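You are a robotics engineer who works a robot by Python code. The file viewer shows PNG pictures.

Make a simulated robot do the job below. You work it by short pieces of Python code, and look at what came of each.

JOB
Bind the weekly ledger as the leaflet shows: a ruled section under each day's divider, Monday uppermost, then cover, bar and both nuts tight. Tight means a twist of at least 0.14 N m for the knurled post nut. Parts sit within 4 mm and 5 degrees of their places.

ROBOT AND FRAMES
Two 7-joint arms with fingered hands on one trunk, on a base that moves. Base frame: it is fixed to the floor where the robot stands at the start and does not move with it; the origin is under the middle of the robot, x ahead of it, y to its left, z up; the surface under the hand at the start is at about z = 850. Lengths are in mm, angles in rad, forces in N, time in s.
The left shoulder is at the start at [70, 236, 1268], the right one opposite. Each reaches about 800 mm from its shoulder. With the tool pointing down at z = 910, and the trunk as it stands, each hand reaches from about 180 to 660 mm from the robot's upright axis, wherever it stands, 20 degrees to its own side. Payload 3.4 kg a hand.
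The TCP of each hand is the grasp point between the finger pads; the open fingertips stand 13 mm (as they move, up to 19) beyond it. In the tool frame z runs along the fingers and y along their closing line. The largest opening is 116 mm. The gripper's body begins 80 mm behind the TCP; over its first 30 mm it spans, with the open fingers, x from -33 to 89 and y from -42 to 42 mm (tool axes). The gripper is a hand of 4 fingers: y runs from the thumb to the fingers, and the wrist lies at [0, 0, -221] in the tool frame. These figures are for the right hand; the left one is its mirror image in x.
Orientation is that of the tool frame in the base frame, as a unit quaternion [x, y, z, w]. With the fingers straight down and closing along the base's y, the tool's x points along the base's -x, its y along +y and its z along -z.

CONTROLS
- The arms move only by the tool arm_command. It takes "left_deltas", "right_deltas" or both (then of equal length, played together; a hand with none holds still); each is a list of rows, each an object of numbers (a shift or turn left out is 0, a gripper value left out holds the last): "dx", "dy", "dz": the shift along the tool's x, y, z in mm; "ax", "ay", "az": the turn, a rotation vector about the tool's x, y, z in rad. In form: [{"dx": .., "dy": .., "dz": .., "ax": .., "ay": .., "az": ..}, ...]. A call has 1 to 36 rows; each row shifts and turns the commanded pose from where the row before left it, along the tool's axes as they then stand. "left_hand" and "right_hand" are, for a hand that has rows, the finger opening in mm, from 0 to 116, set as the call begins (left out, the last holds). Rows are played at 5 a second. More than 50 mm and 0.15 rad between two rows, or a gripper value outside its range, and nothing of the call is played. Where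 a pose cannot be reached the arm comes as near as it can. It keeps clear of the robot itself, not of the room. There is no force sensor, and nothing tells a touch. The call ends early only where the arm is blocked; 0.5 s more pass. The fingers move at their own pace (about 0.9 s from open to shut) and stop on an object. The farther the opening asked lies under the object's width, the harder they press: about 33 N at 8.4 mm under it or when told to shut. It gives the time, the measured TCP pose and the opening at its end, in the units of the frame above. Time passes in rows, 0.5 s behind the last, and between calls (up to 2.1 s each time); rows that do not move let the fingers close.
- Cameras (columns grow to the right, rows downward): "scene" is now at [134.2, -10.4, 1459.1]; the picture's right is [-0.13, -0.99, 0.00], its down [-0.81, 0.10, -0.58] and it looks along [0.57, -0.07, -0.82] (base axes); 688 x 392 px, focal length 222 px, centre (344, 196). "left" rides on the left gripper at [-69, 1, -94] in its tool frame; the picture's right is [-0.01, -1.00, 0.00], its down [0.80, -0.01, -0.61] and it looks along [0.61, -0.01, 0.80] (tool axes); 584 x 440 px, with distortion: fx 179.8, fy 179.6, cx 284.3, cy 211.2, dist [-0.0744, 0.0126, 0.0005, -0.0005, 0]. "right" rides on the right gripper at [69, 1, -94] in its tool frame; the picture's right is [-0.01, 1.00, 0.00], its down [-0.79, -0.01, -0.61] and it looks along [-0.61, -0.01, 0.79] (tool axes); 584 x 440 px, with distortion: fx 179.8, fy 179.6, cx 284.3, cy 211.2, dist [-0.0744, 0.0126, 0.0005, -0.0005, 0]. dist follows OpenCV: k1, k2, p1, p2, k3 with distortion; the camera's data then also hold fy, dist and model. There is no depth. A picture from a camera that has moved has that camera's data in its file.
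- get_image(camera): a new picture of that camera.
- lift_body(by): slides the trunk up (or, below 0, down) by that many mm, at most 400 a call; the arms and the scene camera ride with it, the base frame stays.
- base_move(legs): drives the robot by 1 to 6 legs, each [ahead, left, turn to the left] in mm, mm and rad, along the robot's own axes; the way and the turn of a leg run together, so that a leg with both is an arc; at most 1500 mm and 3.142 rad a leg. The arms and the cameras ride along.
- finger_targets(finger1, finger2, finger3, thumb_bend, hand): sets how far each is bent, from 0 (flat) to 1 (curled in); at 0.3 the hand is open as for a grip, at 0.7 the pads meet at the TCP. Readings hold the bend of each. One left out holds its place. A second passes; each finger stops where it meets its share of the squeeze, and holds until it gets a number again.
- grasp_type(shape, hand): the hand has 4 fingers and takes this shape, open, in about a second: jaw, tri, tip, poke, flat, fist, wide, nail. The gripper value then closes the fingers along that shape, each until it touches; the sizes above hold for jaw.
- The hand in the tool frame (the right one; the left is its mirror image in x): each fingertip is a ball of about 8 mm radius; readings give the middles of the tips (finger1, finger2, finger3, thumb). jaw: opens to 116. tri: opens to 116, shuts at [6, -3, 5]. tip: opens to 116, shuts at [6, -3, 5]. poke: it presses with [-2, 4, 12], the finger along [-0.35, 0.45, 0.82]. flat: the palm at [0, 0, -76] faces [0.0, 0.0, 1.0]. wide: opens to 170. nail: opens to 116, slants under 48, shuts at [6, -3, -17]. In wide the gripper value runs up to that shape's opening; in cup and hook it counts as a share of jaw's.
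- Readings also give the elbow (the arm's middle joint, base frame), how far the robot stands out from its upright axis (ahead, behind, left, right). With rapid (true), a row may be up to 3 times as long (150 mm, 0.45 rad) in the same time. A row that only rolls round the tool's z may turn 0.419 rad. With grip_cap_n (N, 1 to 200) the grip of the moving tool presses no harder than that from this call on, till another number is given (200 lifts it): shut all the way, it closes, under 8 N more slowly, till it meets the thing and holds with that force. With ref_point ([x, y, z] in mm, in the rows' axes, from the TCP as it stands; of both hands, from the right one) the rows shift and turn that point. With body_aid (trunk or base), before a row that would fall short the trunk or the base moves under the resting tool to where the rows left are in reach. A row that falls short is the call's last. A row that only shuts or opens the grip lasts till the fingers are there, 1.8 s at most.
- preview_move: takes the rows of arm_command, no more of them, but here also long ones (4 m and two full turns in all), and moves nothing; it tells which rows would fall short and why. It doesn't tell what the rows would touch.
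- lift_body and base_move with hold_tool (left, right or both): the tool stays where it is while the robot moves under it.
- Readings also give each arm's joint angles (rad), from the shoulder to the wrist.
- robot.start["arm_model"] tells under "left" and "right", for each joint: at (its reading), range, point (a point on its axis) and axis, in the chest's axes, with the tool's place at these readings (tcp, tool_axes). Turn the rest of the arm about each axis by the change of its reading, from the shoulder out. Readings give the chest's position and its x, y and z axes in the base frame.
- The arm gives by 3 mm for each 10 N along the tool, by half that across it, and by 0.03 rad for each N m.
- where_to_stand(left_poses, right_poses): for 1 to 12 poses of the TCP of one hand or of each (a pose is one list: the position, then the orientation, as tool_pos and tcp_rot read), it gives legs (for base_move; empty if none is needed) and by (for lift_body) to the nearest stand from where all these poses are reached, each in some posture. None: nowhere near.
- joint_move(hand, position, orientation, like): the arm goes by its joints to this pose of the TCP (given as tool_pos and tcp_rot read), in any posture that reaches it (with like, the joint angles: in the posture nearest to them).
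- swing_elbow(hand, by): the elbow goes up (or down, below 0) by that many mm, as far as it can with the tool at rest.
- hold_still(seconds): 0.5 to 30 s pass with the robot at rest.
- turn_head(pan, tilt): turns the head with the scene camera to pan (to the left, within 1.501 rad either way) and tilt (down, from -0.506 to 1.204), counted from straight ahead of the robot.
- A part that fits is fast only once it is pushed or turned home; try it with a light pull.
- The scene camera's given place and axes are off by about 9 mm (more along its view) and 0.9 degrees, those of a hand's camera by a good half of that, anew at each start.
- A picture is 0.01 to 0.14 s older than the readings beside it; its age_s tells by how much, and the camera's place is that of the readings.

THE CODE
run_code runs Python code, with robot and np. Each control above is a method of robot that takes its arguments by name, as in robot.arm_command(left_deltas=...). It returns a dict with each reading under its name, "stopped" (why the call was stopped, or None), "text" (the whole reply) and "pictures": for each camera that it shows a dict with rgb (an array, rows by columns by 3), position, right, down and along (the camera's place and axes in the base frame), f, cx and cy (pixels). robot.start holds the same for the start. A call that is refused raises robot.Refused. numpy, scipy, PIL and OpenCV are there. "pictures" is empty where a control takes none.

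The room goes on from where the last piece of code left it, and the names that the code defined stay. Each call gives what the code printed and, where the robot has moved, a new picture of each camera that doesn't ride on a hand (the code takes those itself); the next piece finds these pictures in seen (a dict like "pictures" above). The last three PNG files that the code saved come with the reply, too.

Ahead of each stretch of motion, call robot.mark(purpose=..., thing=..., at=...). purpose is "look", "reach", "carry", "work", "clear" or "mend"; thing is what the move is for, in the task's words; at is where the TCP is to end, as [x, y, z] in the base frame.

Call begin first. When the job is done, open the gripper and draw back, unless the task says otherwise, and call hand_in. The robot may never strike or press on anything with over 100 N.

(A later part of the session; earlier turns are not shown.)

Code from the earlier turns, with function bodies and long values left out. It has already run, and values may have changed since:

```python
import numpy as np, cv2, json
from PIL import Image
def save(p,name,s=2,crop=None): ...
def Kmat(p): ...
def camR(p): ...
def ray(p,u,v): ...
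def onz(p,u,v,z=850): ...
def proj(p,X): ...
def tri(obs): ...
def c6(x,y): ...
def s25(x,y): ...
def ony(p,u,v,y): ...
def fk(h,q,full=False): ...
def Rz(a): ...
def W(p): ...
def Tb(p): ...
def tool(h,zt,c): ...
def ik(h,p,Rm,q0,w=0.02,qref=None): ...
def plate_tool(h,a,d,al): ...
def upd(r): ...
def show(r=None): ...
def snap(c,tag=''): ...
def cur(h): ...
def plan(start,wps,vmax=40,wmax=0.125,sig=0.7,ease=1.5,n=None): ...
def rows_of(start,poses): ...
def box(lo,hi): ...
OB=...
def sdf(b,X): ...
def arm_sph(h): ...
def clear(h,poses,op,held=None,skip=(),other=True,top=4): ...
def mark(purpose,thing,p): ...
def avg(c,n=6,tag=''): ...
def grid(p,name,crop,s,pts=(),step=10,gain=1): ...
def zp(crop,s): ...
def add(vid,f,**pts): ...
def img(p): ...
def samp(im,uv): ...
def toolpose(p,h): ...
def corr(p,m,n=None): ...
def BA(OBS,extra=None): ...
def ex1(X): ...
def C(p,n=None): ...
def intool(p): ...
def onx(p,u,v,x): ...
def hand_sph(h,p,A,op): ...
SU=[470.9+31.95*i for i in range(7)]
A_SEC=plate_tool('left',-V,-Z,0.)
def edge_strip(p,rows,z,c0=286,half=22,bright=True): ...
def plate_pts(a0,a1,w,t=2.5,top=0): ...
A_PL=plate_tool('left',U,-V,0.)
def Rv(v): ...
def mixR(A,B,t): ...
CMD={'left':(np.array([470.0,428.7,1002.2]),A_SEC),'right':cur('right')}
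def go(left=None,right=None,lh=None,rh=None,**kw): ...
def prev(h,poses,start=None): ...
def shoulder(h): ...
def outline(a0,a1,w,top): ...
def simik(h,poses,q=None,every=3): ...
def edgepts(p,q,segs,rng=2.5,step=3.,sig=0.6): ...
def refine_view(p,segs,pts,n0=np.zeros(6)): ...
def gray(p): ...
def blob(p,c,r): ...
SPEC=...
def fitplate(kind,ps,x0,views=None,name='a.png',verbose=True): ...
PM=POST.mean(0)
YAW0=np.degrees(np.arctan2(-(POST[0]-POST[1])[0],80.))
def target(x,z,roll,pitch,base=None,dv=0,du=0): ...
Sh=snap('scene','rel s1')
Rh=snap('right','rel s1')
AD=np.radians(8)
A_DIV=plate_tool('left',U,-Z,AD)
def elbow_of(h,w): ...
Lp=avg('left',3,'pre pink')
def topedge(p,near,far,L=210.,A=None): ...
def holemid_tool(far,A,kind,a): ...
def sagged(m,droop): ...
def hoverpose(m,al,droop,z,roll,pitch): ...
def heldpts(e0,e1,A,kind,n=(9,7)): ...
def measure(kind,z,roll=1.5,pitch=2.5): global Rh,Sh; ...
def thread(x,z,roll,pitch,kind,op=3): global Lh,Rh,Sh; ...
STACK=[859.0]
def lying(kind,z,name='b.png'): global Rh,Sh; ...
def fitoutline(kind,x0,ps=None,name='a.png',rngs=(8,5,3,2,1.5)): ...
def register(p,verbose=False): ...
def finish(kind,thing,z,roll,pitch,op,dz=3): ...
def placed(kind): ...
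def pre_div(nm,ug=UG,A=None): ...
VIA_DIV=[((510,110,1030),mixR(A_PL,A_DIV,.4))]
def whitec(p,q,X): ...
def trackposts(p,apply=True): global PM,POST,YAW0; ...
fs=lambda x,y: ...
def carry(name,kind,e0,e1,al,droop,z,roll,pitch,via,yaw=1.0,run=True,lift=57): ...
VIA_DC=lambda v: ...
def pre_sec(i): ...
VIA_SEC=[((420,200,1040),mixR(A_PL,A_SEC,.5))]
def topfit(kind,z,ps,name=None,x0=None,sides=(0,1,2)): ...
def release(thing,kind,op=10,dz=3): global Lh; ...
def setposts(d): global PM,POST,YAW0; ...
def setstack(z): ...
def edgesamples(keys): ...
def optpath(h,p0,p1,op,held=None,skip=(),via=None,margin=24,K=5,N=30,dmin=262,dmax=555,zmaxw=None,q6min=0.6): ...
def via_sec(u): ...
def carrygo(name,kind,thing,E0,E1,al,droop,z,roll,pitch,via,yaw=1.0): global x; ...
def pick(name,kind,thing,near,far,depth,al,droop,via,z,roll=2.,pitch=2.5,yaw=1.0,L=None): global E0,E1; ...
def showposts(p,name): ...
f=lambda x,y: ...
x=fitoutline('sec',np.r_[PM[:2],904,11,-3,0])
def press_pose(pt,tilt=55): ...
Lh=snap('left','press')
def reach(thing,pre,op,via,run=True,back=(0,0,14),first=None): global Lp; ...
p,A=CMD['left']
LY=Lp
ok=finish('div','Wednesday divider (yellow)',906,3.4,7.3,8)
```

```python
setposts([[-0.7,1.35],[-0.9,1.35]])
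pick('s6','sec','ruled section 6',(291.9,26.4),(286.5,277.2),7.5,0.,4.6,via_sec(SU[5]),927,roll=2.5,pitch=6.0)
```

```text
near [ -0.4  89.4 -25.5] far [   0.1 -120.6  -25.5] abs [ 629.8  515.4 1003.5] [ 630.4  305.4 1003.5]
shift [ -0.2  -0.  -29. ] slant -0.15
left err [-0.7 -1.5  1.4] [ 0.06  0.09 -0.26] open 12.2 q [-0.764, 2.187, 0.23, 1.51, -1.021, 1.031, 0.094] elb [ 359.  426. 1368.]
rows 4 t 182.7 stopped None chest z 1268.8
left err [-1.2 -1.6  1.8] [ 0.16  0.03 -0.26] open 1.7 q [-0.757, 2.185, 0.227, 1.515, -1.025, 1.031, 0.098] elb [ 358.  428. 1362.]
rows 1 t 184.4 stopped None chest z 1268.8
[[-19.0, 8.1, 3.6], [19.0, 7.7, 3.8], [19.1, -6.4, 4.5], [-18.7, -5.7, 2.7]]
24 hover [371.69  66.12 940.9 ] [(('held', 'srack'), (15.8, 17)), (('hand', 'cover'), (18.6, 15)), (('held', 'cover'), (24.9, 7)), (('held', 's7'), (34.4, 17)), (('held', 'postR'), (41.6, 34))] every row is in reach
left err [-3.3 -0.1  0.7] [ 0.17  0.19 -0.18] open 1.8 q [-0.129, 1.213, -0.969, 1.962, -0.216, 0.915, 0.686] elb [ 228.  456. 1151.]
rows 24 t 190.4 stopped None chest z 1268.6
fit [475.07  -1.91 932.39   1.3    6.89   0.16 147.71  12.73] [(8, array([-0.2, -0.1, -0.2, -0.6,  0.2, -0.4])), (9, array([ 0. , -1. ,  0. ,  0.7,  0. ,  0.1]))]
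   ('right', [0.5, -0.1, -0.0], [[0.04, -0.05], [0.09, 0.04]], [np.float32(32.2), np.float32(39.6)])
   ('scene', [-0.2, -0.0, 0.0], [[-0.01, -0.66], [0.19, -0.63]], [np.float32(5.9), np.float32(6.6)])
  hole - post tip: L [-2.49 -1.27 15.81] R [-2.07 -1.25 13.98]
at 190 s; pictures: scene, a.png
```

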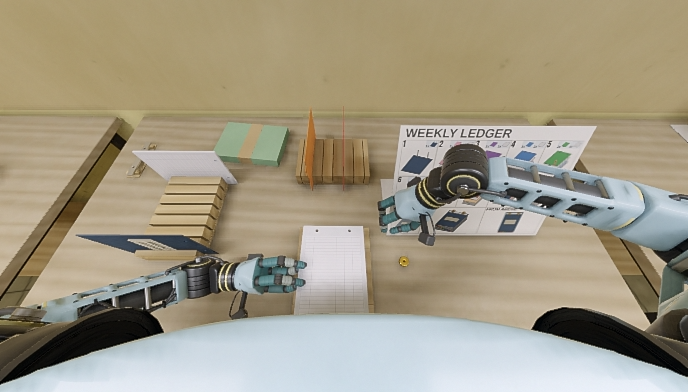

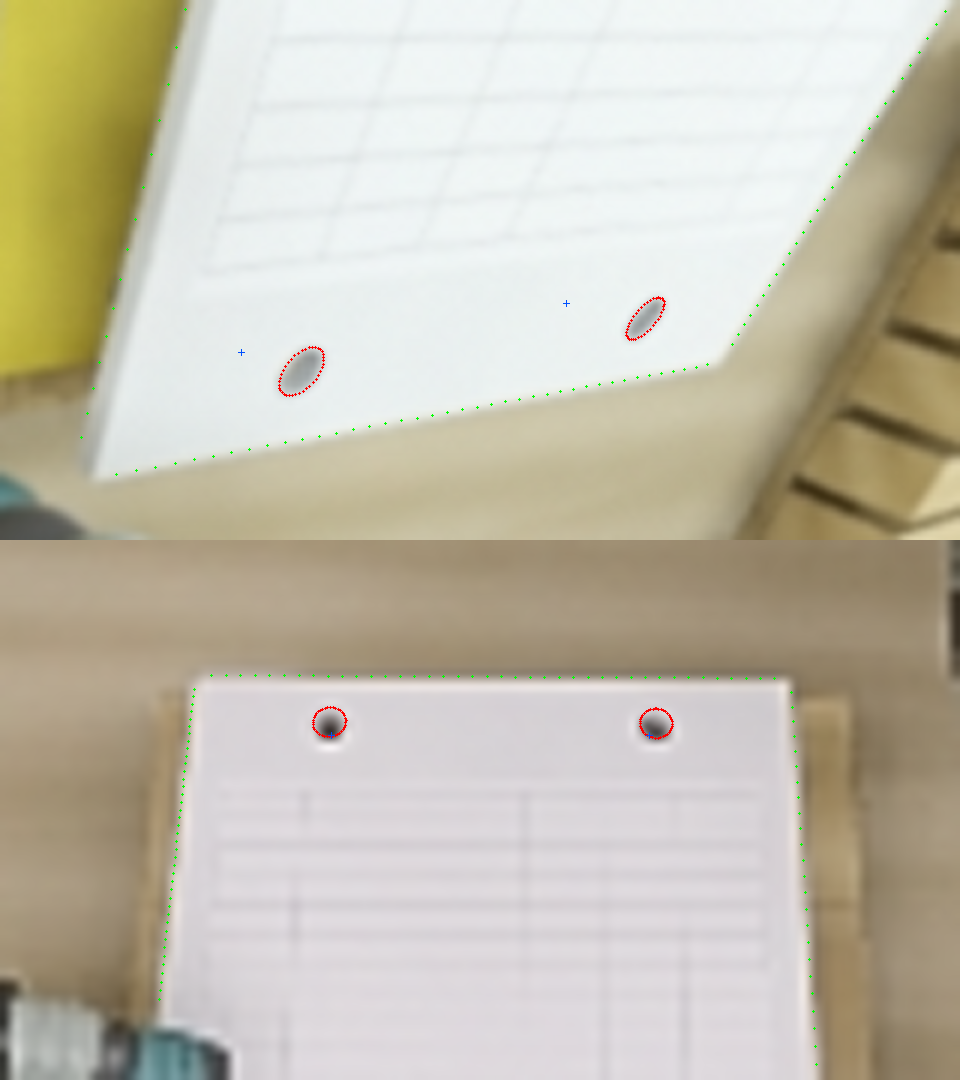

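```python
print(clear('left',[target(x,909,2.5,7.0)],11,top=2))
ok=finish('sec','ruled section 6',909,2.5,7.0,11); print(ok)
if ok:
    pre=pre_div('orange'); mid=optpath('left',CMD['left'],(pre[0]+[-8,0,14],pre[1]),8,via=VIA_DIV,margin=28); pl=plan(CMD['left'],mid+[pre+(14,)]); print(prev('left',pl)); simik('left',pl,every=2)
```

```text
[(('hand', 'stack'), (0.5, 0)), (('hand', 'frame'), (9.4, 0))]
TCP [374.5  68.  919.1] wrist [371.9 289.  915.8] [(('hand', 'stack'), (0.1, 0)), (('hand', 'frame'), (9.1, 0)), (('hand', 'table'), (12.5, 0))]
left err [-1.4  1.3  1.5] [ 0.04  0.11 -0.28] open 1.8 q [-0.101, 1.161, -0.988, 1.878, -0.258, 0.941, 0.705] elb [ 227.  449. 1135.]
rows 7 t 192.3 stopped None chest z 1268.6
outline [478.1  -0.5 906.9   4.2   6.9  -0.4] holes [[1.1, 0.1, -7.7], [0.4, 0.3, -13.4]]
left err [-1.8  1.1  1.5] [ 0.04  0.11 -0.28] open 11.8 q [-0.248, 1.295, -0.976, 1.911, -0.164, 1.018, 0.525] elb [ 217.  464. 1170.]
rows 4 t 193.7 stopped None chest z 1268.6
colour steps: left, far, across [111. 120.   4.]
top sheet: holes off [0.4 1.6] yaw 0.37 centre off [0.4 1. ] res 0.62
True
every row is in reach
0 [334. 105. 929.] [ 0.02 -1.   -0.02] [-0.24  1.33 -0.96  1.96 -0.16  0.96  0.54] 0.0 0.0 [ 218.  468. 1180.] [330. 326. 935.]
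2 [365. 109. 968.] [ 0.04 -0.97 -0.25] [-0.19  1.61 -0.9   2.25 -0.1   0.69  0.64] 0.0 0.0 [ 238.  482. 1255.] [ 357.  323. 1023.]
4 [416. 110. 999.] [ 0.04 -0.88 -0.47] [-0.24  1.78 -0.55  2.39 -0.31  0.5   1.1 ] 0.0 0.0 [ 256.  478. 1303.] [ 408.  305. 1104.]
6 [ 484.  104. 1017.] [ 0.04 -0.74 -0.67] [-0.62  2.12  0.08  2.34 -0.24  0.39  1.38] 0.0 0.0 [ 330.  440. 1370.] [ 476.  269. 1165.]
8 [ 552.   94. 1030.] [ 0.06 -0.57 -0.82] [-0.66  2.51  0.27  2.17 -0.15  0.39  1.58] 0.0 0.0 [ 382.  363. 1431.] [ 539.  219. 1213.]
10 [ 617.   83. 1042.] [ 0.09 -0.35 -0.93] [-0.85  2.55  0.62  1.93 -0.85  0.65  2.31] 0.0 0.0 [ 415.  347. 1407.] [ 596.  162. 1248.]
12 [ 682.   74. 1046.] [ 0.12 -0.13 -0.98] [-1.13  2.55  1.    1.71 -1.27  0.99  2.54] 13.4 0.06 [ 446.  341. 1357.] [ 638.  122. 1265.]
14 [ 722.   71. 1034.] [ 0.14 -0.   -0.99] [-1.13  2.55  0.97  1.69 -1.37  0.95  2.55] 39.0 0.18 [ 446.  341. 1357.] [ 641.  129. 1258.]
15 [ 725.   71. 1030.] [ 0.14  0.   -0.99] [-1.13  2.55  0.96  1.69 -1.38  0.93  2.55] 41.3 0.19 [ 446.  342. 1356.] [ 642.  131. 1255.]
at 194 s; pictures: scene, a.png, b.png
```

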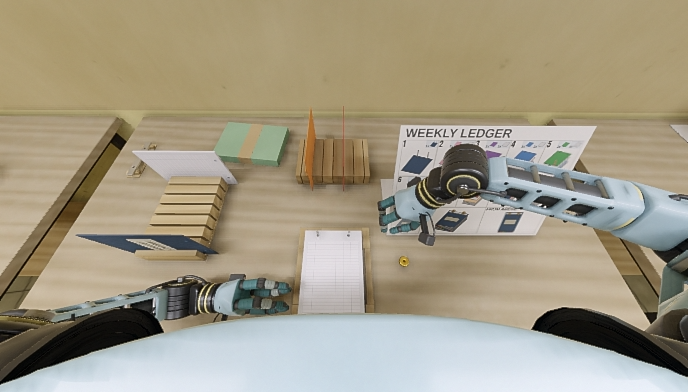

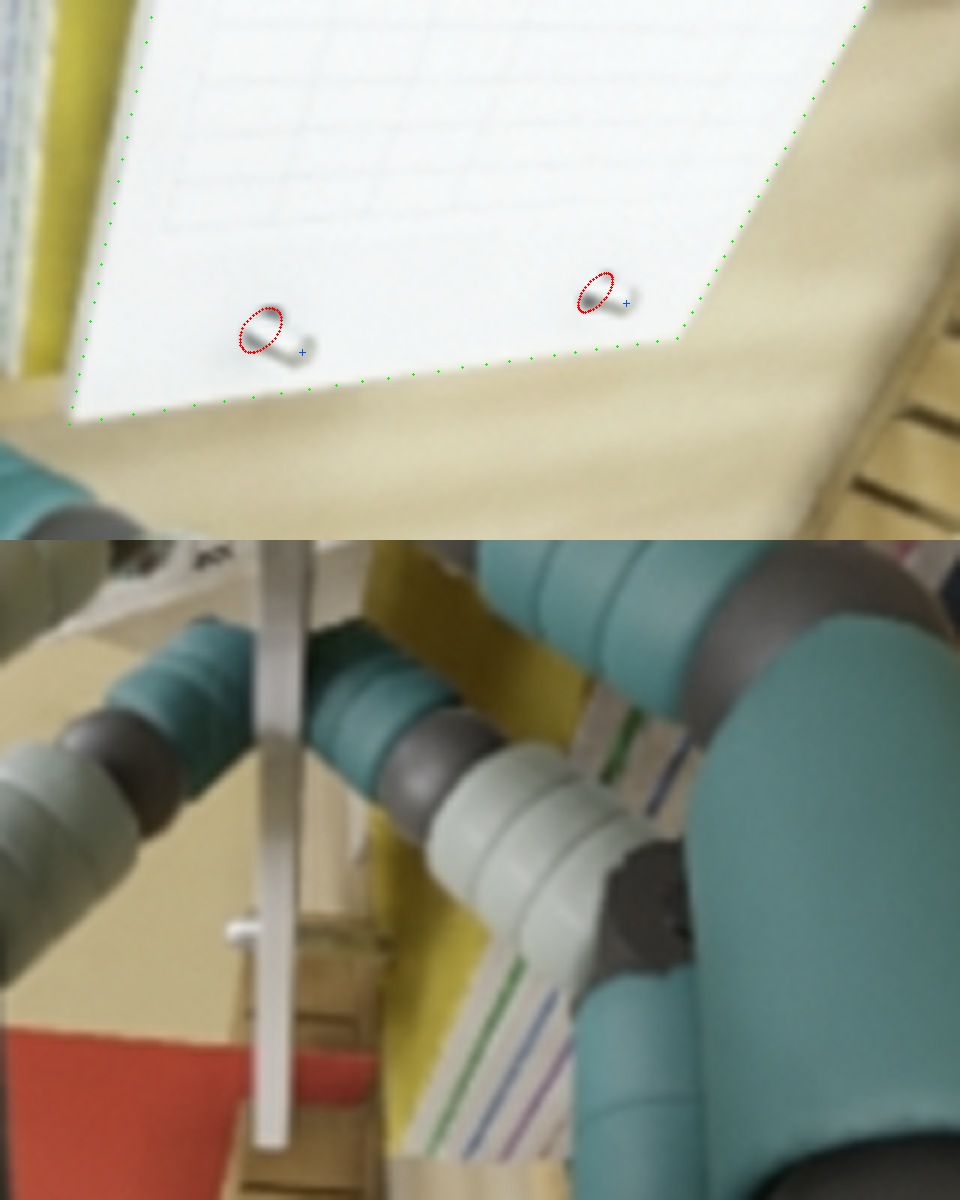

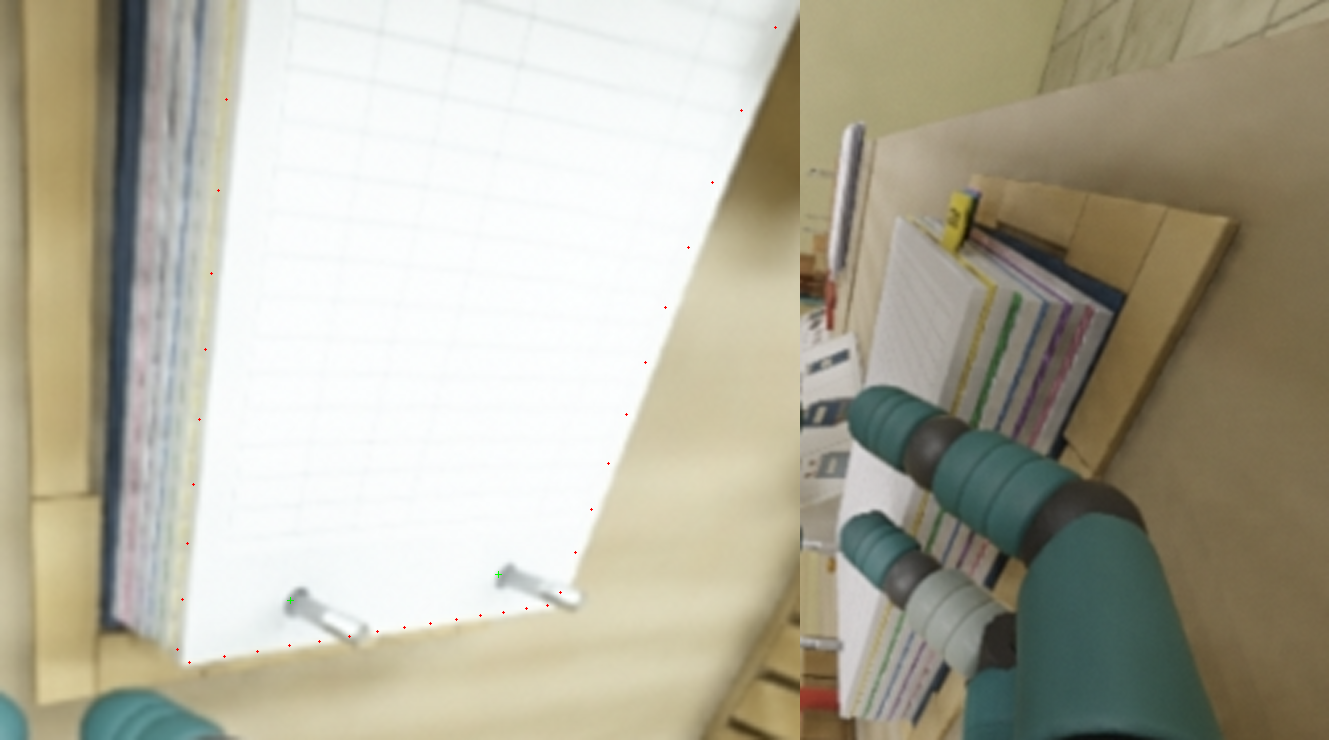

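```python
f=lambda x,y:(280+(x-800+.5)/(740/280)-.5,20+(y+.5)/(740/280)-.5); fr=zp((270,0),4)
q=C(Lh);qr=register(Rh)
for n,uv in dict(top=f(977,289),far_top=f(841,717),s1_bot=f(1114,314),back_top=f(1125,295)).items():
    o,d=ray(q,*uv); print(n,[(o+d*(v-o[1])/d[1]).round(1) for v in(73.3,75.8)])
print(tri([(q,*f(841,717)),(qr,*fr(573,602))]))
x0=fitoutline('sec',np.r_[PM[:2],891,0,0,0],name=None,rngs=(2,1.5))
p,A=CMD['left']
for via in ([((385,85,965),mixR(A,A_DIV,.08)),((480,60,1000),mixR(A,A_DIV,.3)),((590,60,1040),mixR(A,A_DIV,.65))],):
    pl=plan(CMD['left'],via+[(pre[0]+[-25,0,16],A_DIV),pre+(14,)],sig=1.0); print(len(pl),clear('left',pl[1:],8),prev('left',pl)); simik('left',pl,every=2)
```

```text
top [array([280. ,  73.3, 889.8]), array([279.5,  75.8, 890.6])]
far_top [array([488.6,  73.3, 891.8]), array([483.9,  75.8, 892.6])]
s1_bot [array([280.6,  73.3, 852.7]), array([280.1,  75.8, 854.3])]
back_top [array([275.7,  73.3, 852.1]), array([275.3,  75.8, 853.7])]
(array([487.8 ,  74.63, 893.31]), [array([-1. ,  0.6]), array([-1. , -0.7])])
outline [477.4  -0.4 892.1   0.2   0.4  -0.4] holes [[0.2, 0.3, -25.2], [-0.0, 0.3, -25.5]]
18 [(('hand', 'cover'), (-12.0, 2)), (('hand', 'orange'), (11.9, 16)), (('hand', 'stack'), (36.9, 0)), (('hand', 'srack'), (44.3, 0))] every row is in reach
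0 [339. 101. 929.] [ 0.01 -1.   -0.01] [-0.22  1.31 -0.96  1.94 -0.17  0.98  0.57] 0.0 0.0 [ 219.  465. 1173.] [337. 322. 931.]
2 [397.  83. 966.] [ 0.02 -0.99 -0.17] [-0.06  1.4  -0.91  2.14 -0.27  0.74  0.87] 0.0 0.0 [ 237.  473. 1199.] [ 393.  301. 1003.]
4 [459.  67. 992.] [ 0.03 -0.93 -0.38] [ 0.26  1.38 -0.93  2.23 -0.74  0.61  1.53] 0.0 0.0 [ 259.  471. 1200.] [ 453.  272. 1076.]
6 [ 512.   60. 1012.] [ 0.04 -0.81 -0.58] [ 0.59  1.25 -0.98  2.22 -1.25  0.76  2.17] 0.0 0.0 [ 297.  459. 1187.] [ 503.  240. 1141.]
8 [ 559.   60. 1028.] [ 0.06 -0.65 -0.76] [ 0.84  1.07 -1.01  2.13 -1.51  1.05  2.48] 0.0 0.0 [ 348.  435. 1179.] [ 546.  204. 1196.]
10 [ 606.   62. 1040.] [ 0.09 -0.46 -0.89] [ 1.06  0.86 -1.09  1.97 -1.66  1.32  2.59] 0.0 0.0 [ 401.  399. 1185.] [ 587.  163. 1236.]
12 [ 653.   66. 1043.] [ 0.11 -0.24 -0.97] [ 1.22  0.67 -1.19  1.75 -1.78  1.52  2.59] 0.0 0.0 [ 444.  356. 1201.] [ 628.  118. 1257.]
14 [ 694.   70. 1043.] [ 0.13 -0.05 -0.99] [ 1.33  0.49 -1.28  1.51 -1.87  1.62  2.53] 0.0 0.0 [ 472.  313. 1218.] [ 665.   81. 1262.]
16 [ 721.   71. 1032.] [ 0.14 -0.   -0.99] [ 1.36  0.41 -1.31  1.35 -1.91  1.61  2.46] 0.0 0.0 [ 481.  290. 1221.] [ 690.   71. 1252.]
17 [ 725.   71. 1030.] [ 0.14  0.   -0.99] [ 1.36  0.4  -1.31  1.32 -1.91  1.6   2.45] 0.0 0.0 [ 481.  287. 1221.] [ 694.   71. 1249.]
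at 194 s; pictures: scene
```

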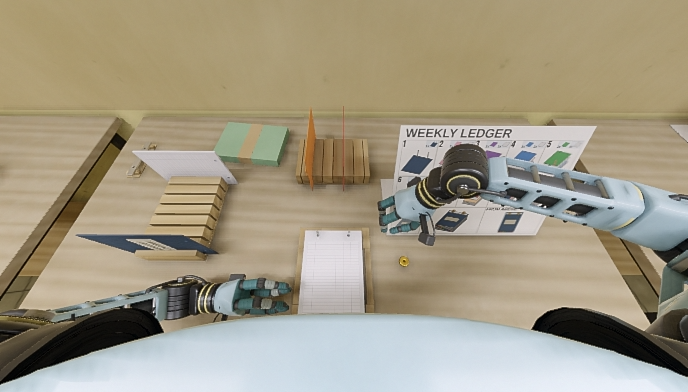

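```python
STACK[-1]=891.5; setstack(891.5); SPEC['div']['t']=1.5
def showpre():
    global Lp
    Lp=avg('left',3,'pre')
    Image.fromarray(np.hstack([grid(Lp,None,(255,0,330,70),8),grid(Lp,None,(255,235,330,305),8),cv2.resize(grid(Lp,None,(140,0,440,320),2,step=0),(525,560))])).save('c.png')
def reach_div(thing,pre):
    p,A=CMD['left']
    via=[((p[0]+8,80,962),mixR(A,A_DIV,.02)),((400,38,985),mixR(A,A_DIV,.15)),((490,35,1003),mixR(A,A_DIV,.35)),((590,(pre[0][1]+35)/2,1042),mixR(A,A_DIV,.65))]
    pl=plan(CMD['left'],via+[(pre[0]+[-25,0,16],A_DIV),pre+(14,)],sig=0.9); c=clear('left',pl[1:-2],8); t=prev('left',pl); print(len(pl),c,t); simik('left',pl,every=3)
    if c[0][1][0]>15 and t.startswith('every'):
        mark('reach',thing,pre[0]-[0,0,28]); go(left=pl,lh=8); showpre()
reach_div('Tuesday divider (orange)',(pre[0]+[0,1.5,0],pre[1]))
```

```text
18 [(('hand', 'cover'), (12.6, 2)), (('hand', 'orange'), (19.3, 9)), (('hand', 'stack'), (33.4, 0)), (('hand', 'frame'), (50.8, 0))] every row is in reach
0 [333.  97. 932.] [ 0.01 -1.    0.  ] [-0.23  1.31 -0.97  1.95 -0.17  0.97  0.55] 0.0 0.0 [ 217.  465. 1173.] [331. 319. 931.]
3 [402.  45. 984.] [ 0.02 -0.97 -0.23] [ 0.06  1.37 -0.96  2.27 -0.47  0.56  1.11] 0.0 0.0 [ 244.  471. 1193.] [ 398.  260. 1035.]
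6 [ 499.   38. 1008.] [ 0.04 -0.83 -0.56] [ 0.63  1.23 -1.08  2.25 -1.3   0.68  2.2 ] 0.0 0.0 [ 303.  456. 1183.] [ 490.  222. 1131.]
9 [ 577.   51. 1035.] [ 0.07 -0.58 -0.81] [ 1.    0.98 -1.11  2.07 -1.58  1.14  2.57] 0.0 0.0 [ 377.  420. 1186.] [ 561.  179. 1216.]
12 [ 650.   64. 1044.] [ 0.11 -0.25 -0.96] [ 1.26  0.68 -1.23  1.76 -1.74  1.48  2.6 ] 0.0 0.0 [ 444.  359. 1209.] [ 625.  119. 1257.]
15 [ 710.   72. 1039.] [ 0.14 -0.01 -0.99] [ 1.38  0.45 -1.35  1.42 -1.86  1.6   2.5 ] 0.0 0.0 [ 478.  301. 1228.] [ 679.   74. 1258.]
17 [ 725.   72. 1030.] [ 0.14  0.   -0.99] [ 1.38  0.41 -1.36  1.32 -1.88  1.57  2.46] 0.0 0.0 [ 482.  290. 1227.] [ 694.   72. 1249.]
at 194 s; pictures: scene
```

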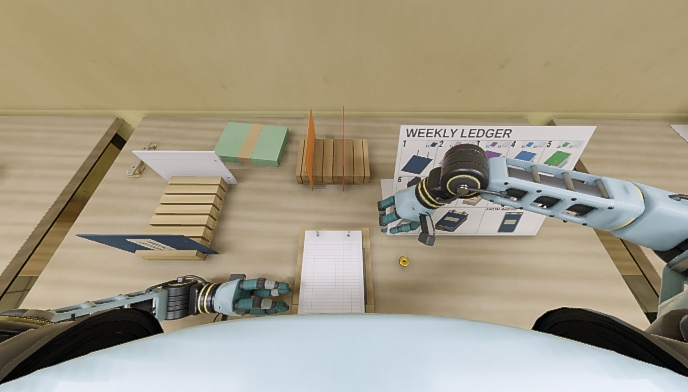

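```python
def reach_div(thing,pre):
    p,A=CMD['left']
    via=[((p[0]+5,78,962),mixR(A,A_DIV,.02)),((388,30,988),mixR(A,A_DIV,.16)),((490,30,1008),mixR(A,A_DIV,.37)),((585,(pre[0][1]+35)/2,1046),mixR(A,A_DIV,.65))]
    pl=plan(CMD['left'],via+[(pre[0]+[-25,0,16],A_DIV),pre+(14,)],sig=0.9); c=clear('left',pl[1:-2],8); t=prev('left',pl); print(len(pl),c,t)
    if c[0][1][0]>15 and t.startswith('every'):
        mark('reach',thing,pre[0]-[0,0,28]); go(left=pl,lh=8); showpre()
reach_div('Tuesday divider (orange)',(pre[0]+[0,1.5,0],pre[1]))
```

```text
18 [(('hand', 'orange'), (19.4, 14)), (('hand', 'cover'), (25.2, 2)), (('hand', 'stack'), (32.2, 0)), (('hand', 'frame'), (50.5, 0))] every row is in reach
left err [-1.4 -1.   0.8] [ 0.27 -0.12 -0.2 ] open 8.5 q [1.365, 0.417, -1.318, 1.365, -1.908, 1.607, 2.471] elb [ 482.  291. 1218.]
rows 18 t 197.8 stopped None chest z 1267.8
at 198 s; pictures: scene, c.png
```

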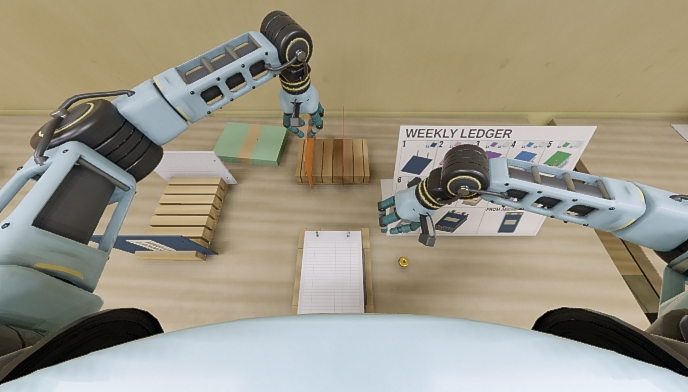

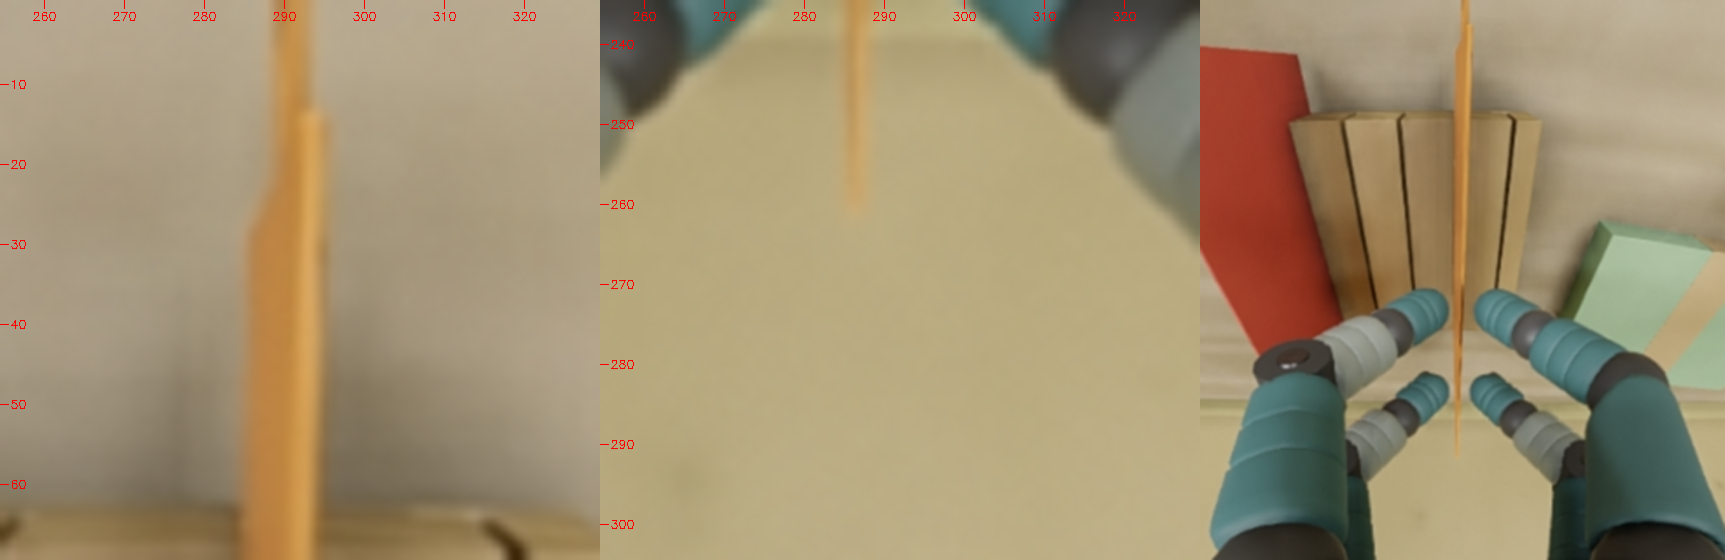

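```python
pick('orange','div','Tuesday divider (orange)',(293.7,13.0),(286.3,262.0),7.6,AD,5.0,VIA_DC(72),926,roll=3.5,pitch=8.3)
print(clear('left',[target(x,908,3.5,9.3)],8,top=2))
```

```text
near [-90.2   0.5 -24.9] far [119.8   0.9 -24.9] abs [ 634.8   72.8 1005.1] [ 844.8   73.2 1005.1]
shift [ -0.    0.6 -28.5] slant -0.11
left err [-1.8 -1.5  0.6] [ 0.16 -0.14 -0.21] open 8.5 q [1.319, 0.417, -1.342, 1.354, -1.939, 1.553, 2.468] elb [ 481.  291. 1208.]
rows 4 t 199.0 stopped None chest z 1267.8
left err [-2.2 -0.7  0.8] [ 0.06 -0.17 -0.35] open 0.1 q [1.318, 0.424, -1.342, 1.363, -1.937, 1.552, 2.47] elb [ 480.  294. 1208.]
rows 1 t 200.7 stopped None chest z 1267.8
[[-18.3, 4.7, 4.4], [19.6, 5.2, 4.0], [19.7, -5.0, 3.1], [-18.9, -5.2, 2.8]]
19 hover [373.32  65.69 946.99] [(('held', 'drack'), (17.9, 12)), (('hand', 'cover'), (22.1, 23)), (('held', 'postL'), (24.4, 3)), (('held', 'red'), (26.0, 6)), (('held', 'postR'), (34.8, 24))] every row is in reach
left err [-2.1  1.8  0.4] [ 0.31  0.19 -0.17] open 0.1 q [0.37, 1.33, -1.613, 2.059, 0.223, 0.801, 0.311] elb [ 261.  465. 1182.]
rows 19 t 205.5 stopped None chest z 1269.1
fit [474.81  -2.16 930.04   2.92   9.04  -0.29 147.42  13.06] [(8, array([-0.3, -0.1, -0.2, -0.9,  0.2, -0.2])), (9, array([-0. , -0.6,  1.7,  0.3, -0.2, -0.1]))]
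   ('right', [0.2, -0.08, -0.0], [[0.47, -0.08], [0.61, 0.1]], [np.float32(34.3), np.float32(41.7)])
   ('scene', [-0.2, -0.0, -0.0], [[-0.04, -0.36], [0.1, -0.53]], [np.float32(6.4), np.float32(7.3)])
  hole - post tip: L [-2.33 -1.56 14.56] R [-2.75 -1.46 10.53]
[(('hand', 'stack'), (2.5, 0)), (('hand', 'frame'), (17.6, 0))]
at 206 s; pictures: scene, a.png
```

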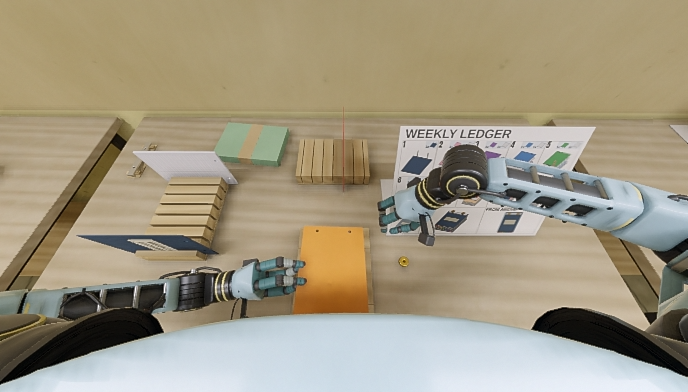

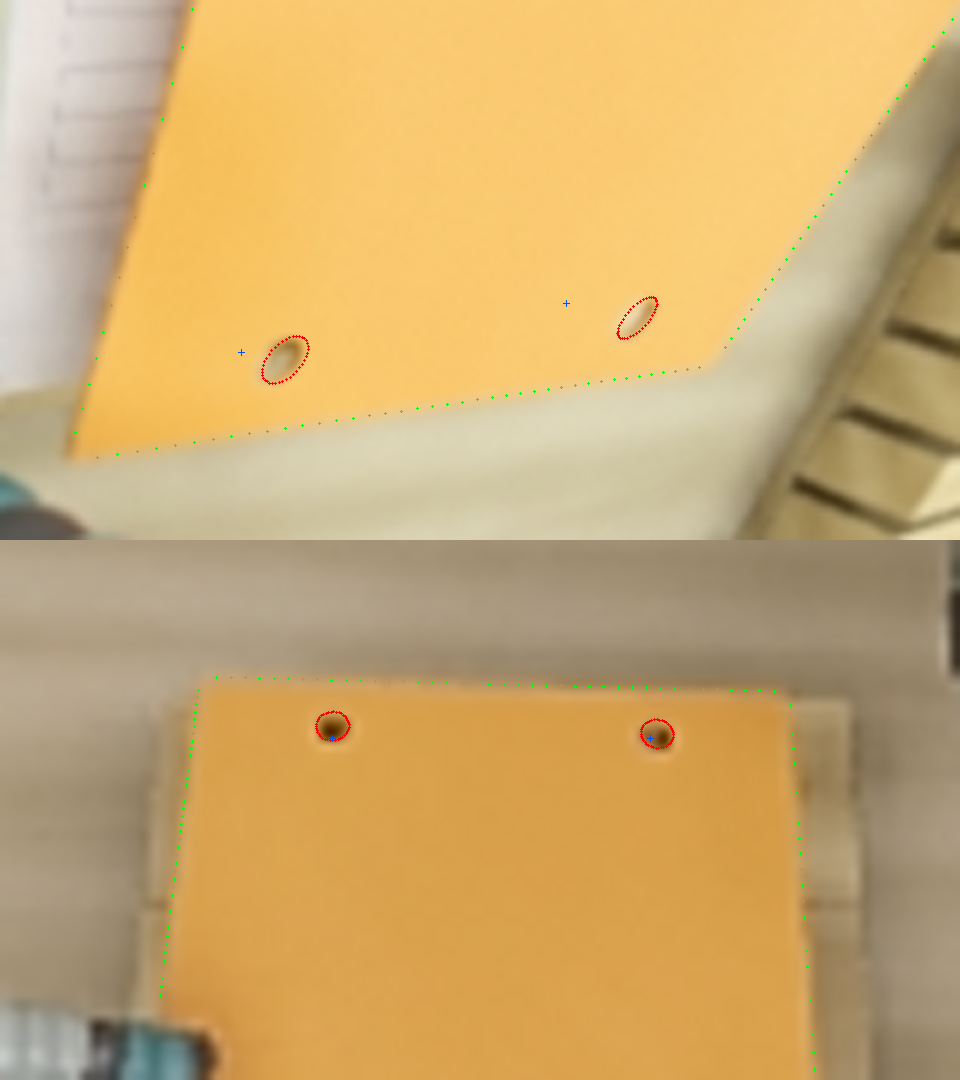

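```python
def target(x,z,roll,pitch,base=None,dv=0,du=-0.4):
    p,A=base or CMD['left']; D=Rv([roll,pitch,YAW0])@Rv(x[3:6]).T
    return np.array([PM[0]+du,PM[1]+dv,z])+D@(p-x[:3]),D@A
ok=finish('div','Tuesday divider (orange)',908,3.5,9.3,8); print(ok)
if ok:
    trackposts(Rh,False); pl=reach('ruled section 7',pre_sec(7),11,VIA_SEC)
```

```text
TCP [375.5  67.  926.1] wrist [340.2 285.1 927.3] [(('hand', 'stack'), (1.1, 0)), (('hand', 'frame'), (16.5, 0)), (('hand', 'table'), (19.7, 0))]
left err [-2.   0.4  1.3] [ 0.34 -0.14 -0.18] open 0.1 q [0.358, 1.272, -1.613, 1.976, 0.218, 0.82, 0.305] elb [ 260.  461. 1166.]
rows 7 t 207.3 stopped None chest z 1269.1
outline [478.2  -1.2 907.6   3.9   9.1   0.1] holes [[0.9, -0.6, -7.2], [0.8, -0.5, -12.6]]
left err [-1.7  0.8  0.9] [ 0.4  -0.05 -0.09] open 7.2 q [0.269, 1.391, -1.648, 1.997, 0.209, 0.934, 0.206] elb [ 244.  469. 1195.]
rows 4 t 208.7 stopped None chest z 1269.1
colour steps: left, far, across [ 2. 28. 15.]
False
at 209 s; pictures: scene, a.png, b.png
```

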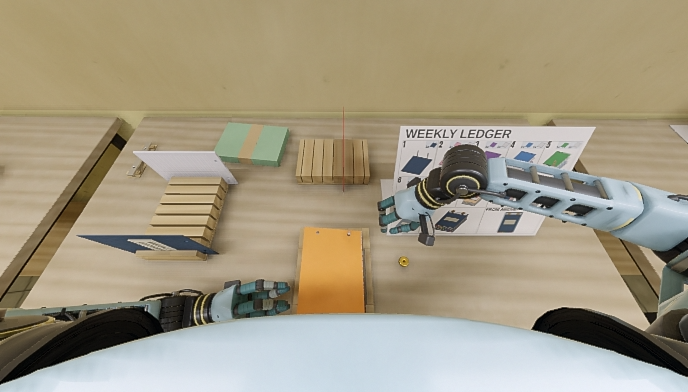

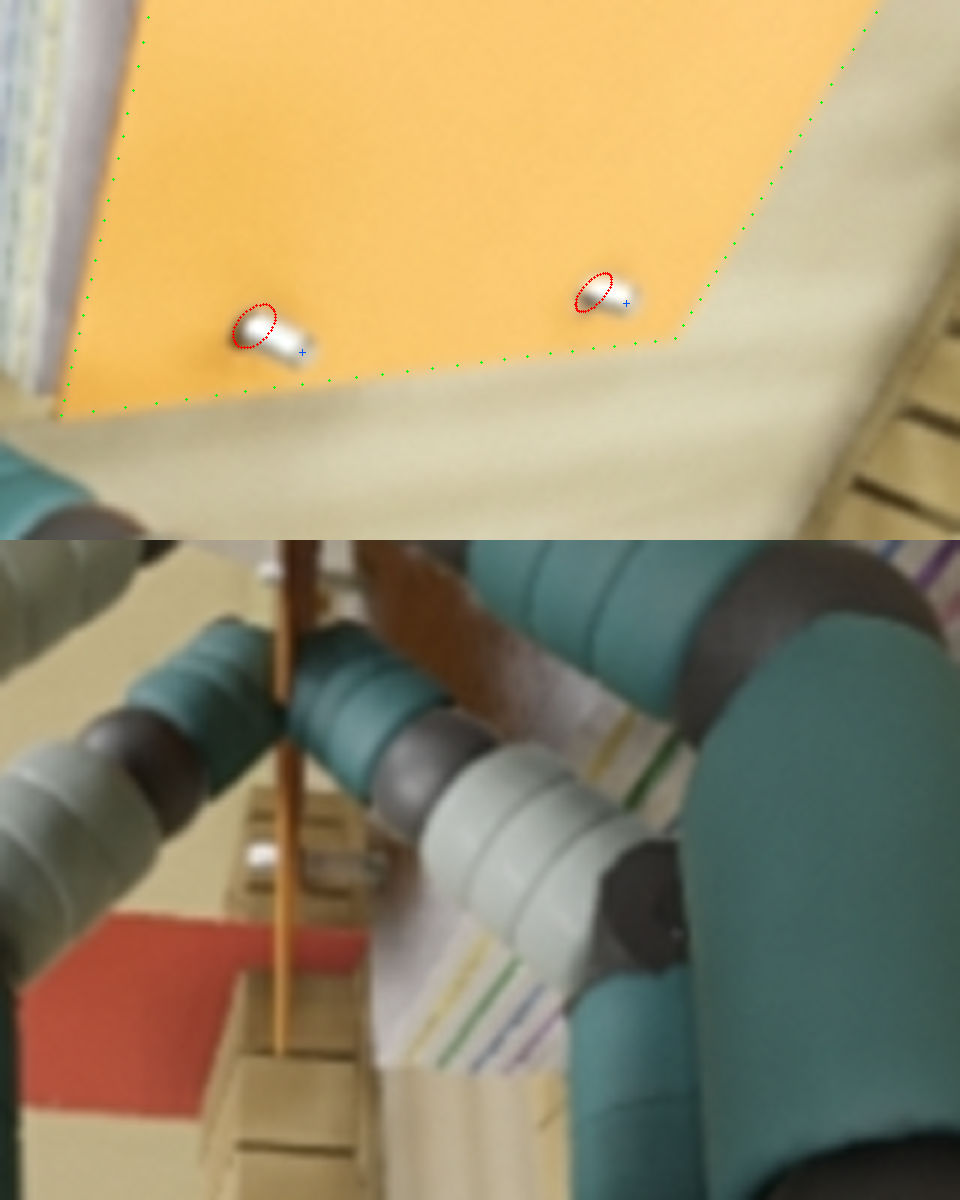

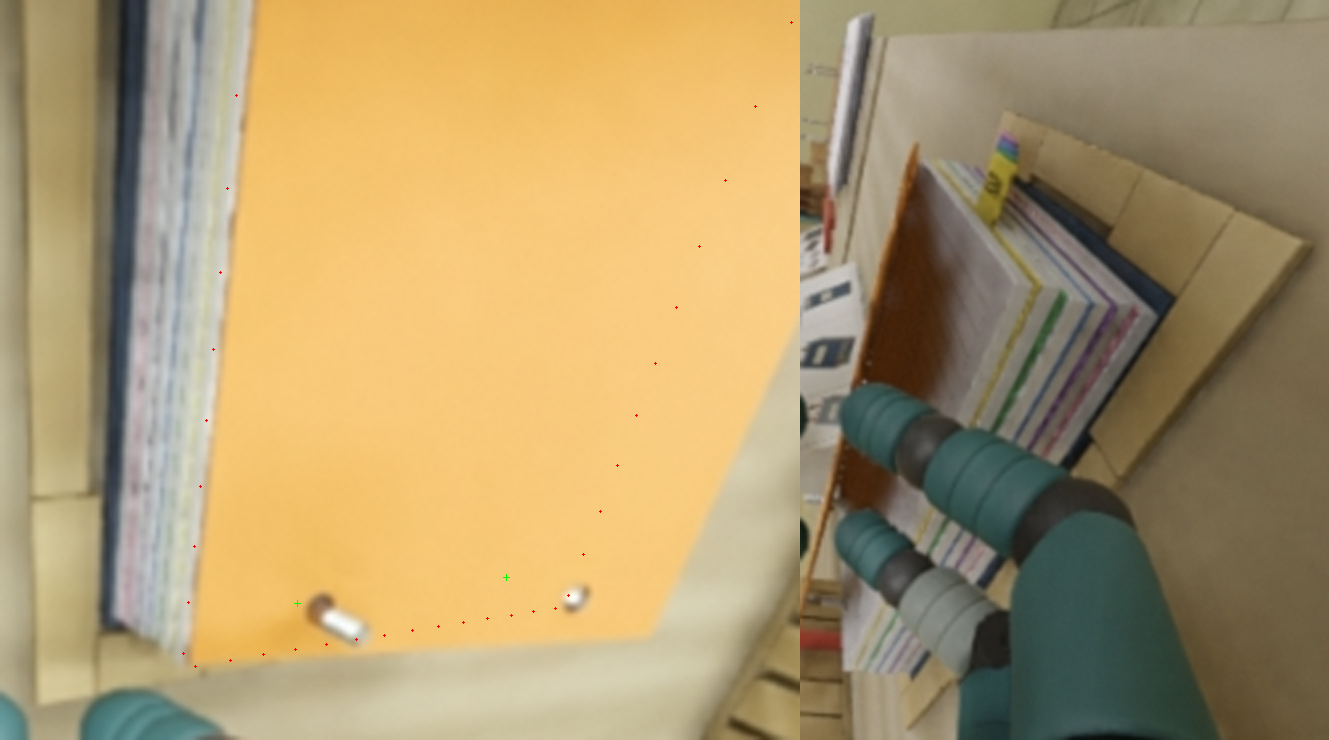

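```python
x=fitoutline('div',np.r_[PM[:2],907,11,0,0])
hi=np.array([[-24,60,0],[-62,60,0]])@Rv(x[3:6]).T+x[:3]; print(hi)
Pa=press_pose(hi.mean(0)+[0,0,10],40); Pb=press_pose(hi.mean(0)+[0,0,-16],40)
pl=plan(CMD['left'],[((352,104,966),mixR(CMD['left'][1],Pa[1],.35)),(Pa[0]+[-12,8,18],mixR(CMD['left'][1],Pa[1],.9)),Pa+(15,),Pb+(6,)])
OB['hung']=(x[:3]+Rv(x[3:6])@[-92,0,-.7],Rv(x[3:6]),np.array([105,74,1]))
c1=clear('left',pl[1:-5],2);c2=clear('left',pl[-5:],2,skip=('hung',)); t=prev('left',pl); print(len(pl),c1,c2,t); del OB['hung']
```

```text
outline [476.2  -1.4 908.9  12.2   0.4  -0.1] holes [[-1.2, -1.7, -0.2], [-1.1, 0.1, -17.0]]
[[452.4   57.28 921.7 ]
 [414.41  57.34 921.94]]
13 [(('hand', 'hung'), (5.7, 6)), (('hand', 'postL'), (28.8, 6)), (('hand', 'cover'), (31.3, 2)), (('hand', 'stack'), (37.5, 6))] [(('hand', 'stack'), (11.7, 4)), (('hand', 'postL'), (17.3, 4)), (('hand', 'cover'), (49.2, 4)), (('hand', 'frame'), (49.5, 4))] every row is in reach
at 209 s; pictures: scene, a.png
```

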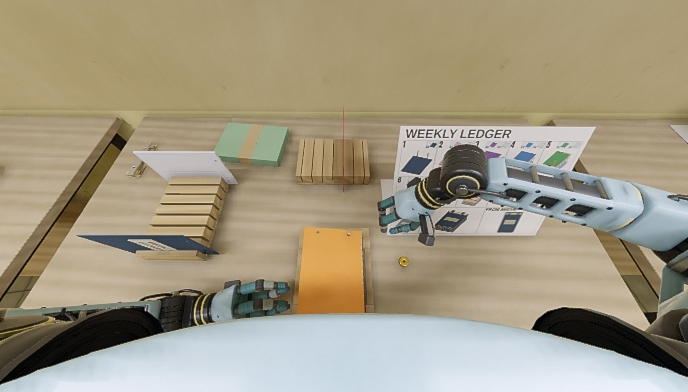

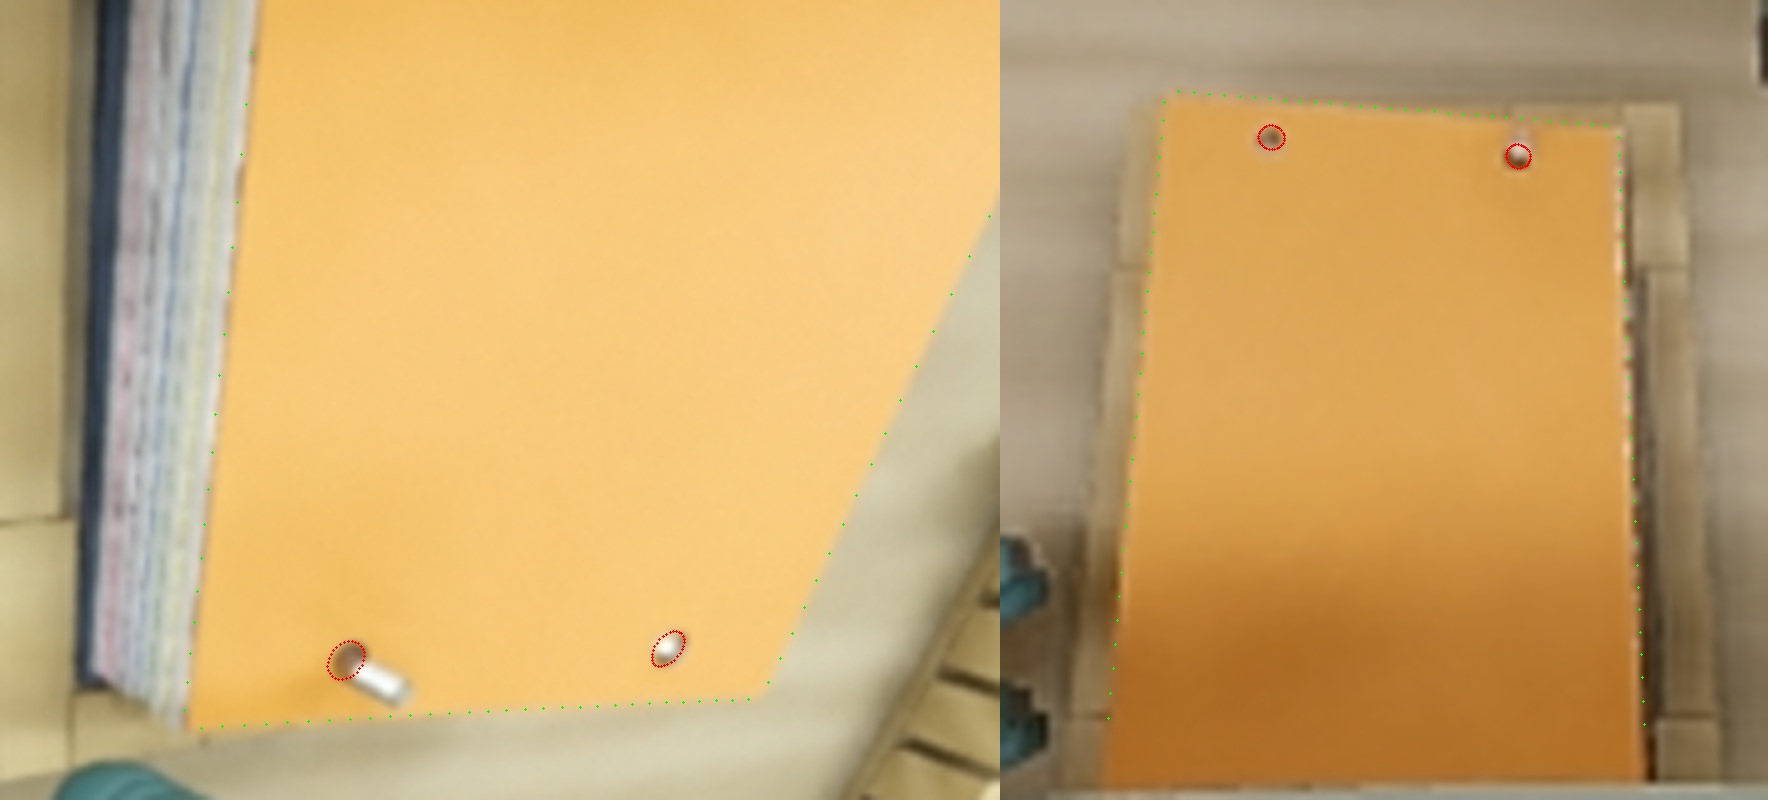

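```python
Pa=press_pose(hi.mean(0)+[-1,0,12],40); Pb=press_pose(hi.mean(0)+[1.2,2,-9],40)
pl=plan(CMD['left'],[((352,106,968),mixR(CMD['left'][1],Pa[1],.35)),(Pa[0]+[-12,10,18],mixR(CMD['left'][1],Pa[1],.9)),Pa+(15,),Pb+(6,)])
mark('mend','Tuesday divider (orange)',Pb[0]); go(left=pl,lh=2); Lh=snap('left','press')
print(lying('div',STACK[-1]))
```

```text
left err [-2.  -0.7  1. ] [ 0.02 -0.08 -0.22] open 0.1 q [0.574, 1.318, -1.321, 2.316, -1.504, 0.541, 2.138] elb [ 280.  467. 1193.]
rows 12 t 211.6 stopped None chest z 1269.1
colour steps: left, far, across [65. 71. 70.]
False
at 212 s; pictures: scene, b.png
```

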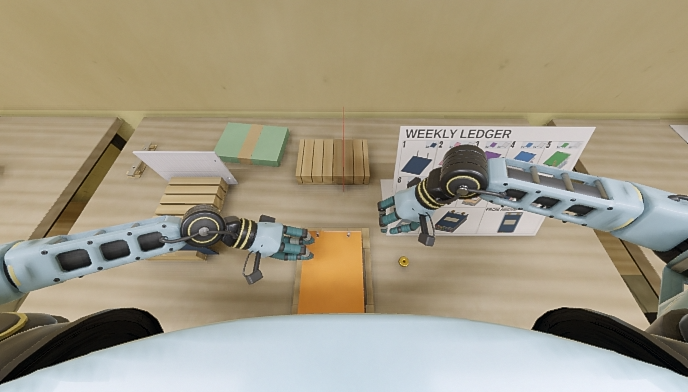

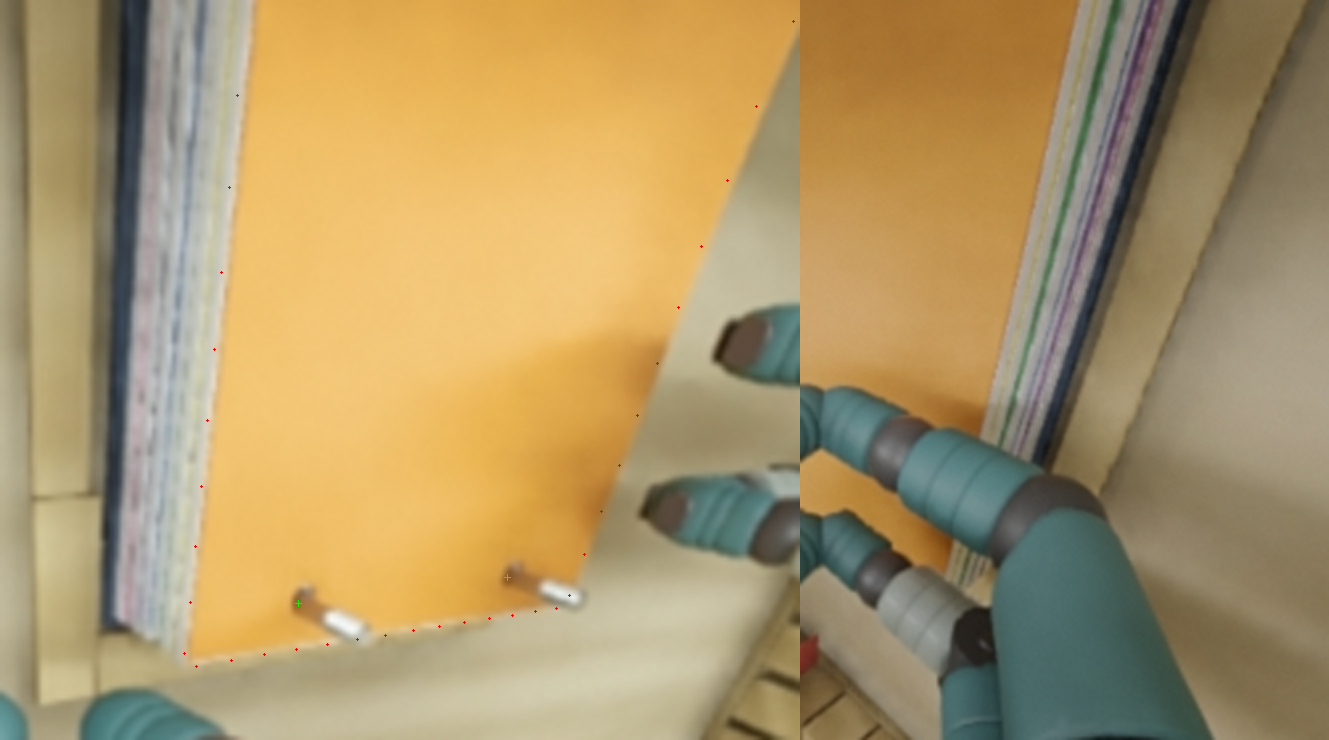

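```python
topfit('div',STACK[-1],[Rh,Sh]); print(STACK)
p,A=CMD['left']
pl=reach('ruled section 7',pre_sec(7),16,[((540,220,1045),mixR(A,A_SEC,.5))],first=(p+[0,6,30],A,25))
```

```text
top sheet: holes off [-2.8  1. ] yaw -0.06 centre off [-2.8  1.1] res 0.39
[859.0, 860.2, 865.2, 866.4000000000001, 871.4000000000001, 872.6000000000001, 877.6000000000001, 878.8000000000002, 883.8000000000002, 885.0000000000002, 891.5, 893.0]
18 [(('hand', 's7'), (14.9, 16)), (('hand', 'postL'), (36.7, 0)), (('hand', 'stack'), (39.2, 0)), (('hand', 'cover'), (47.6, 5))] every row is in reach
left err [-0.6 -0.3  0.1] [ 0.16  0.03 -0.1 ] open 14.3 q [1.147, 1.138, -1.031, 1.354, -1.778, 1.677, 0.157] elb [ 354.  448. 1227.]
rows 18 t 215.7 stopped None chest z 1269.5
at 216 s; pictures: scene, c.png
```

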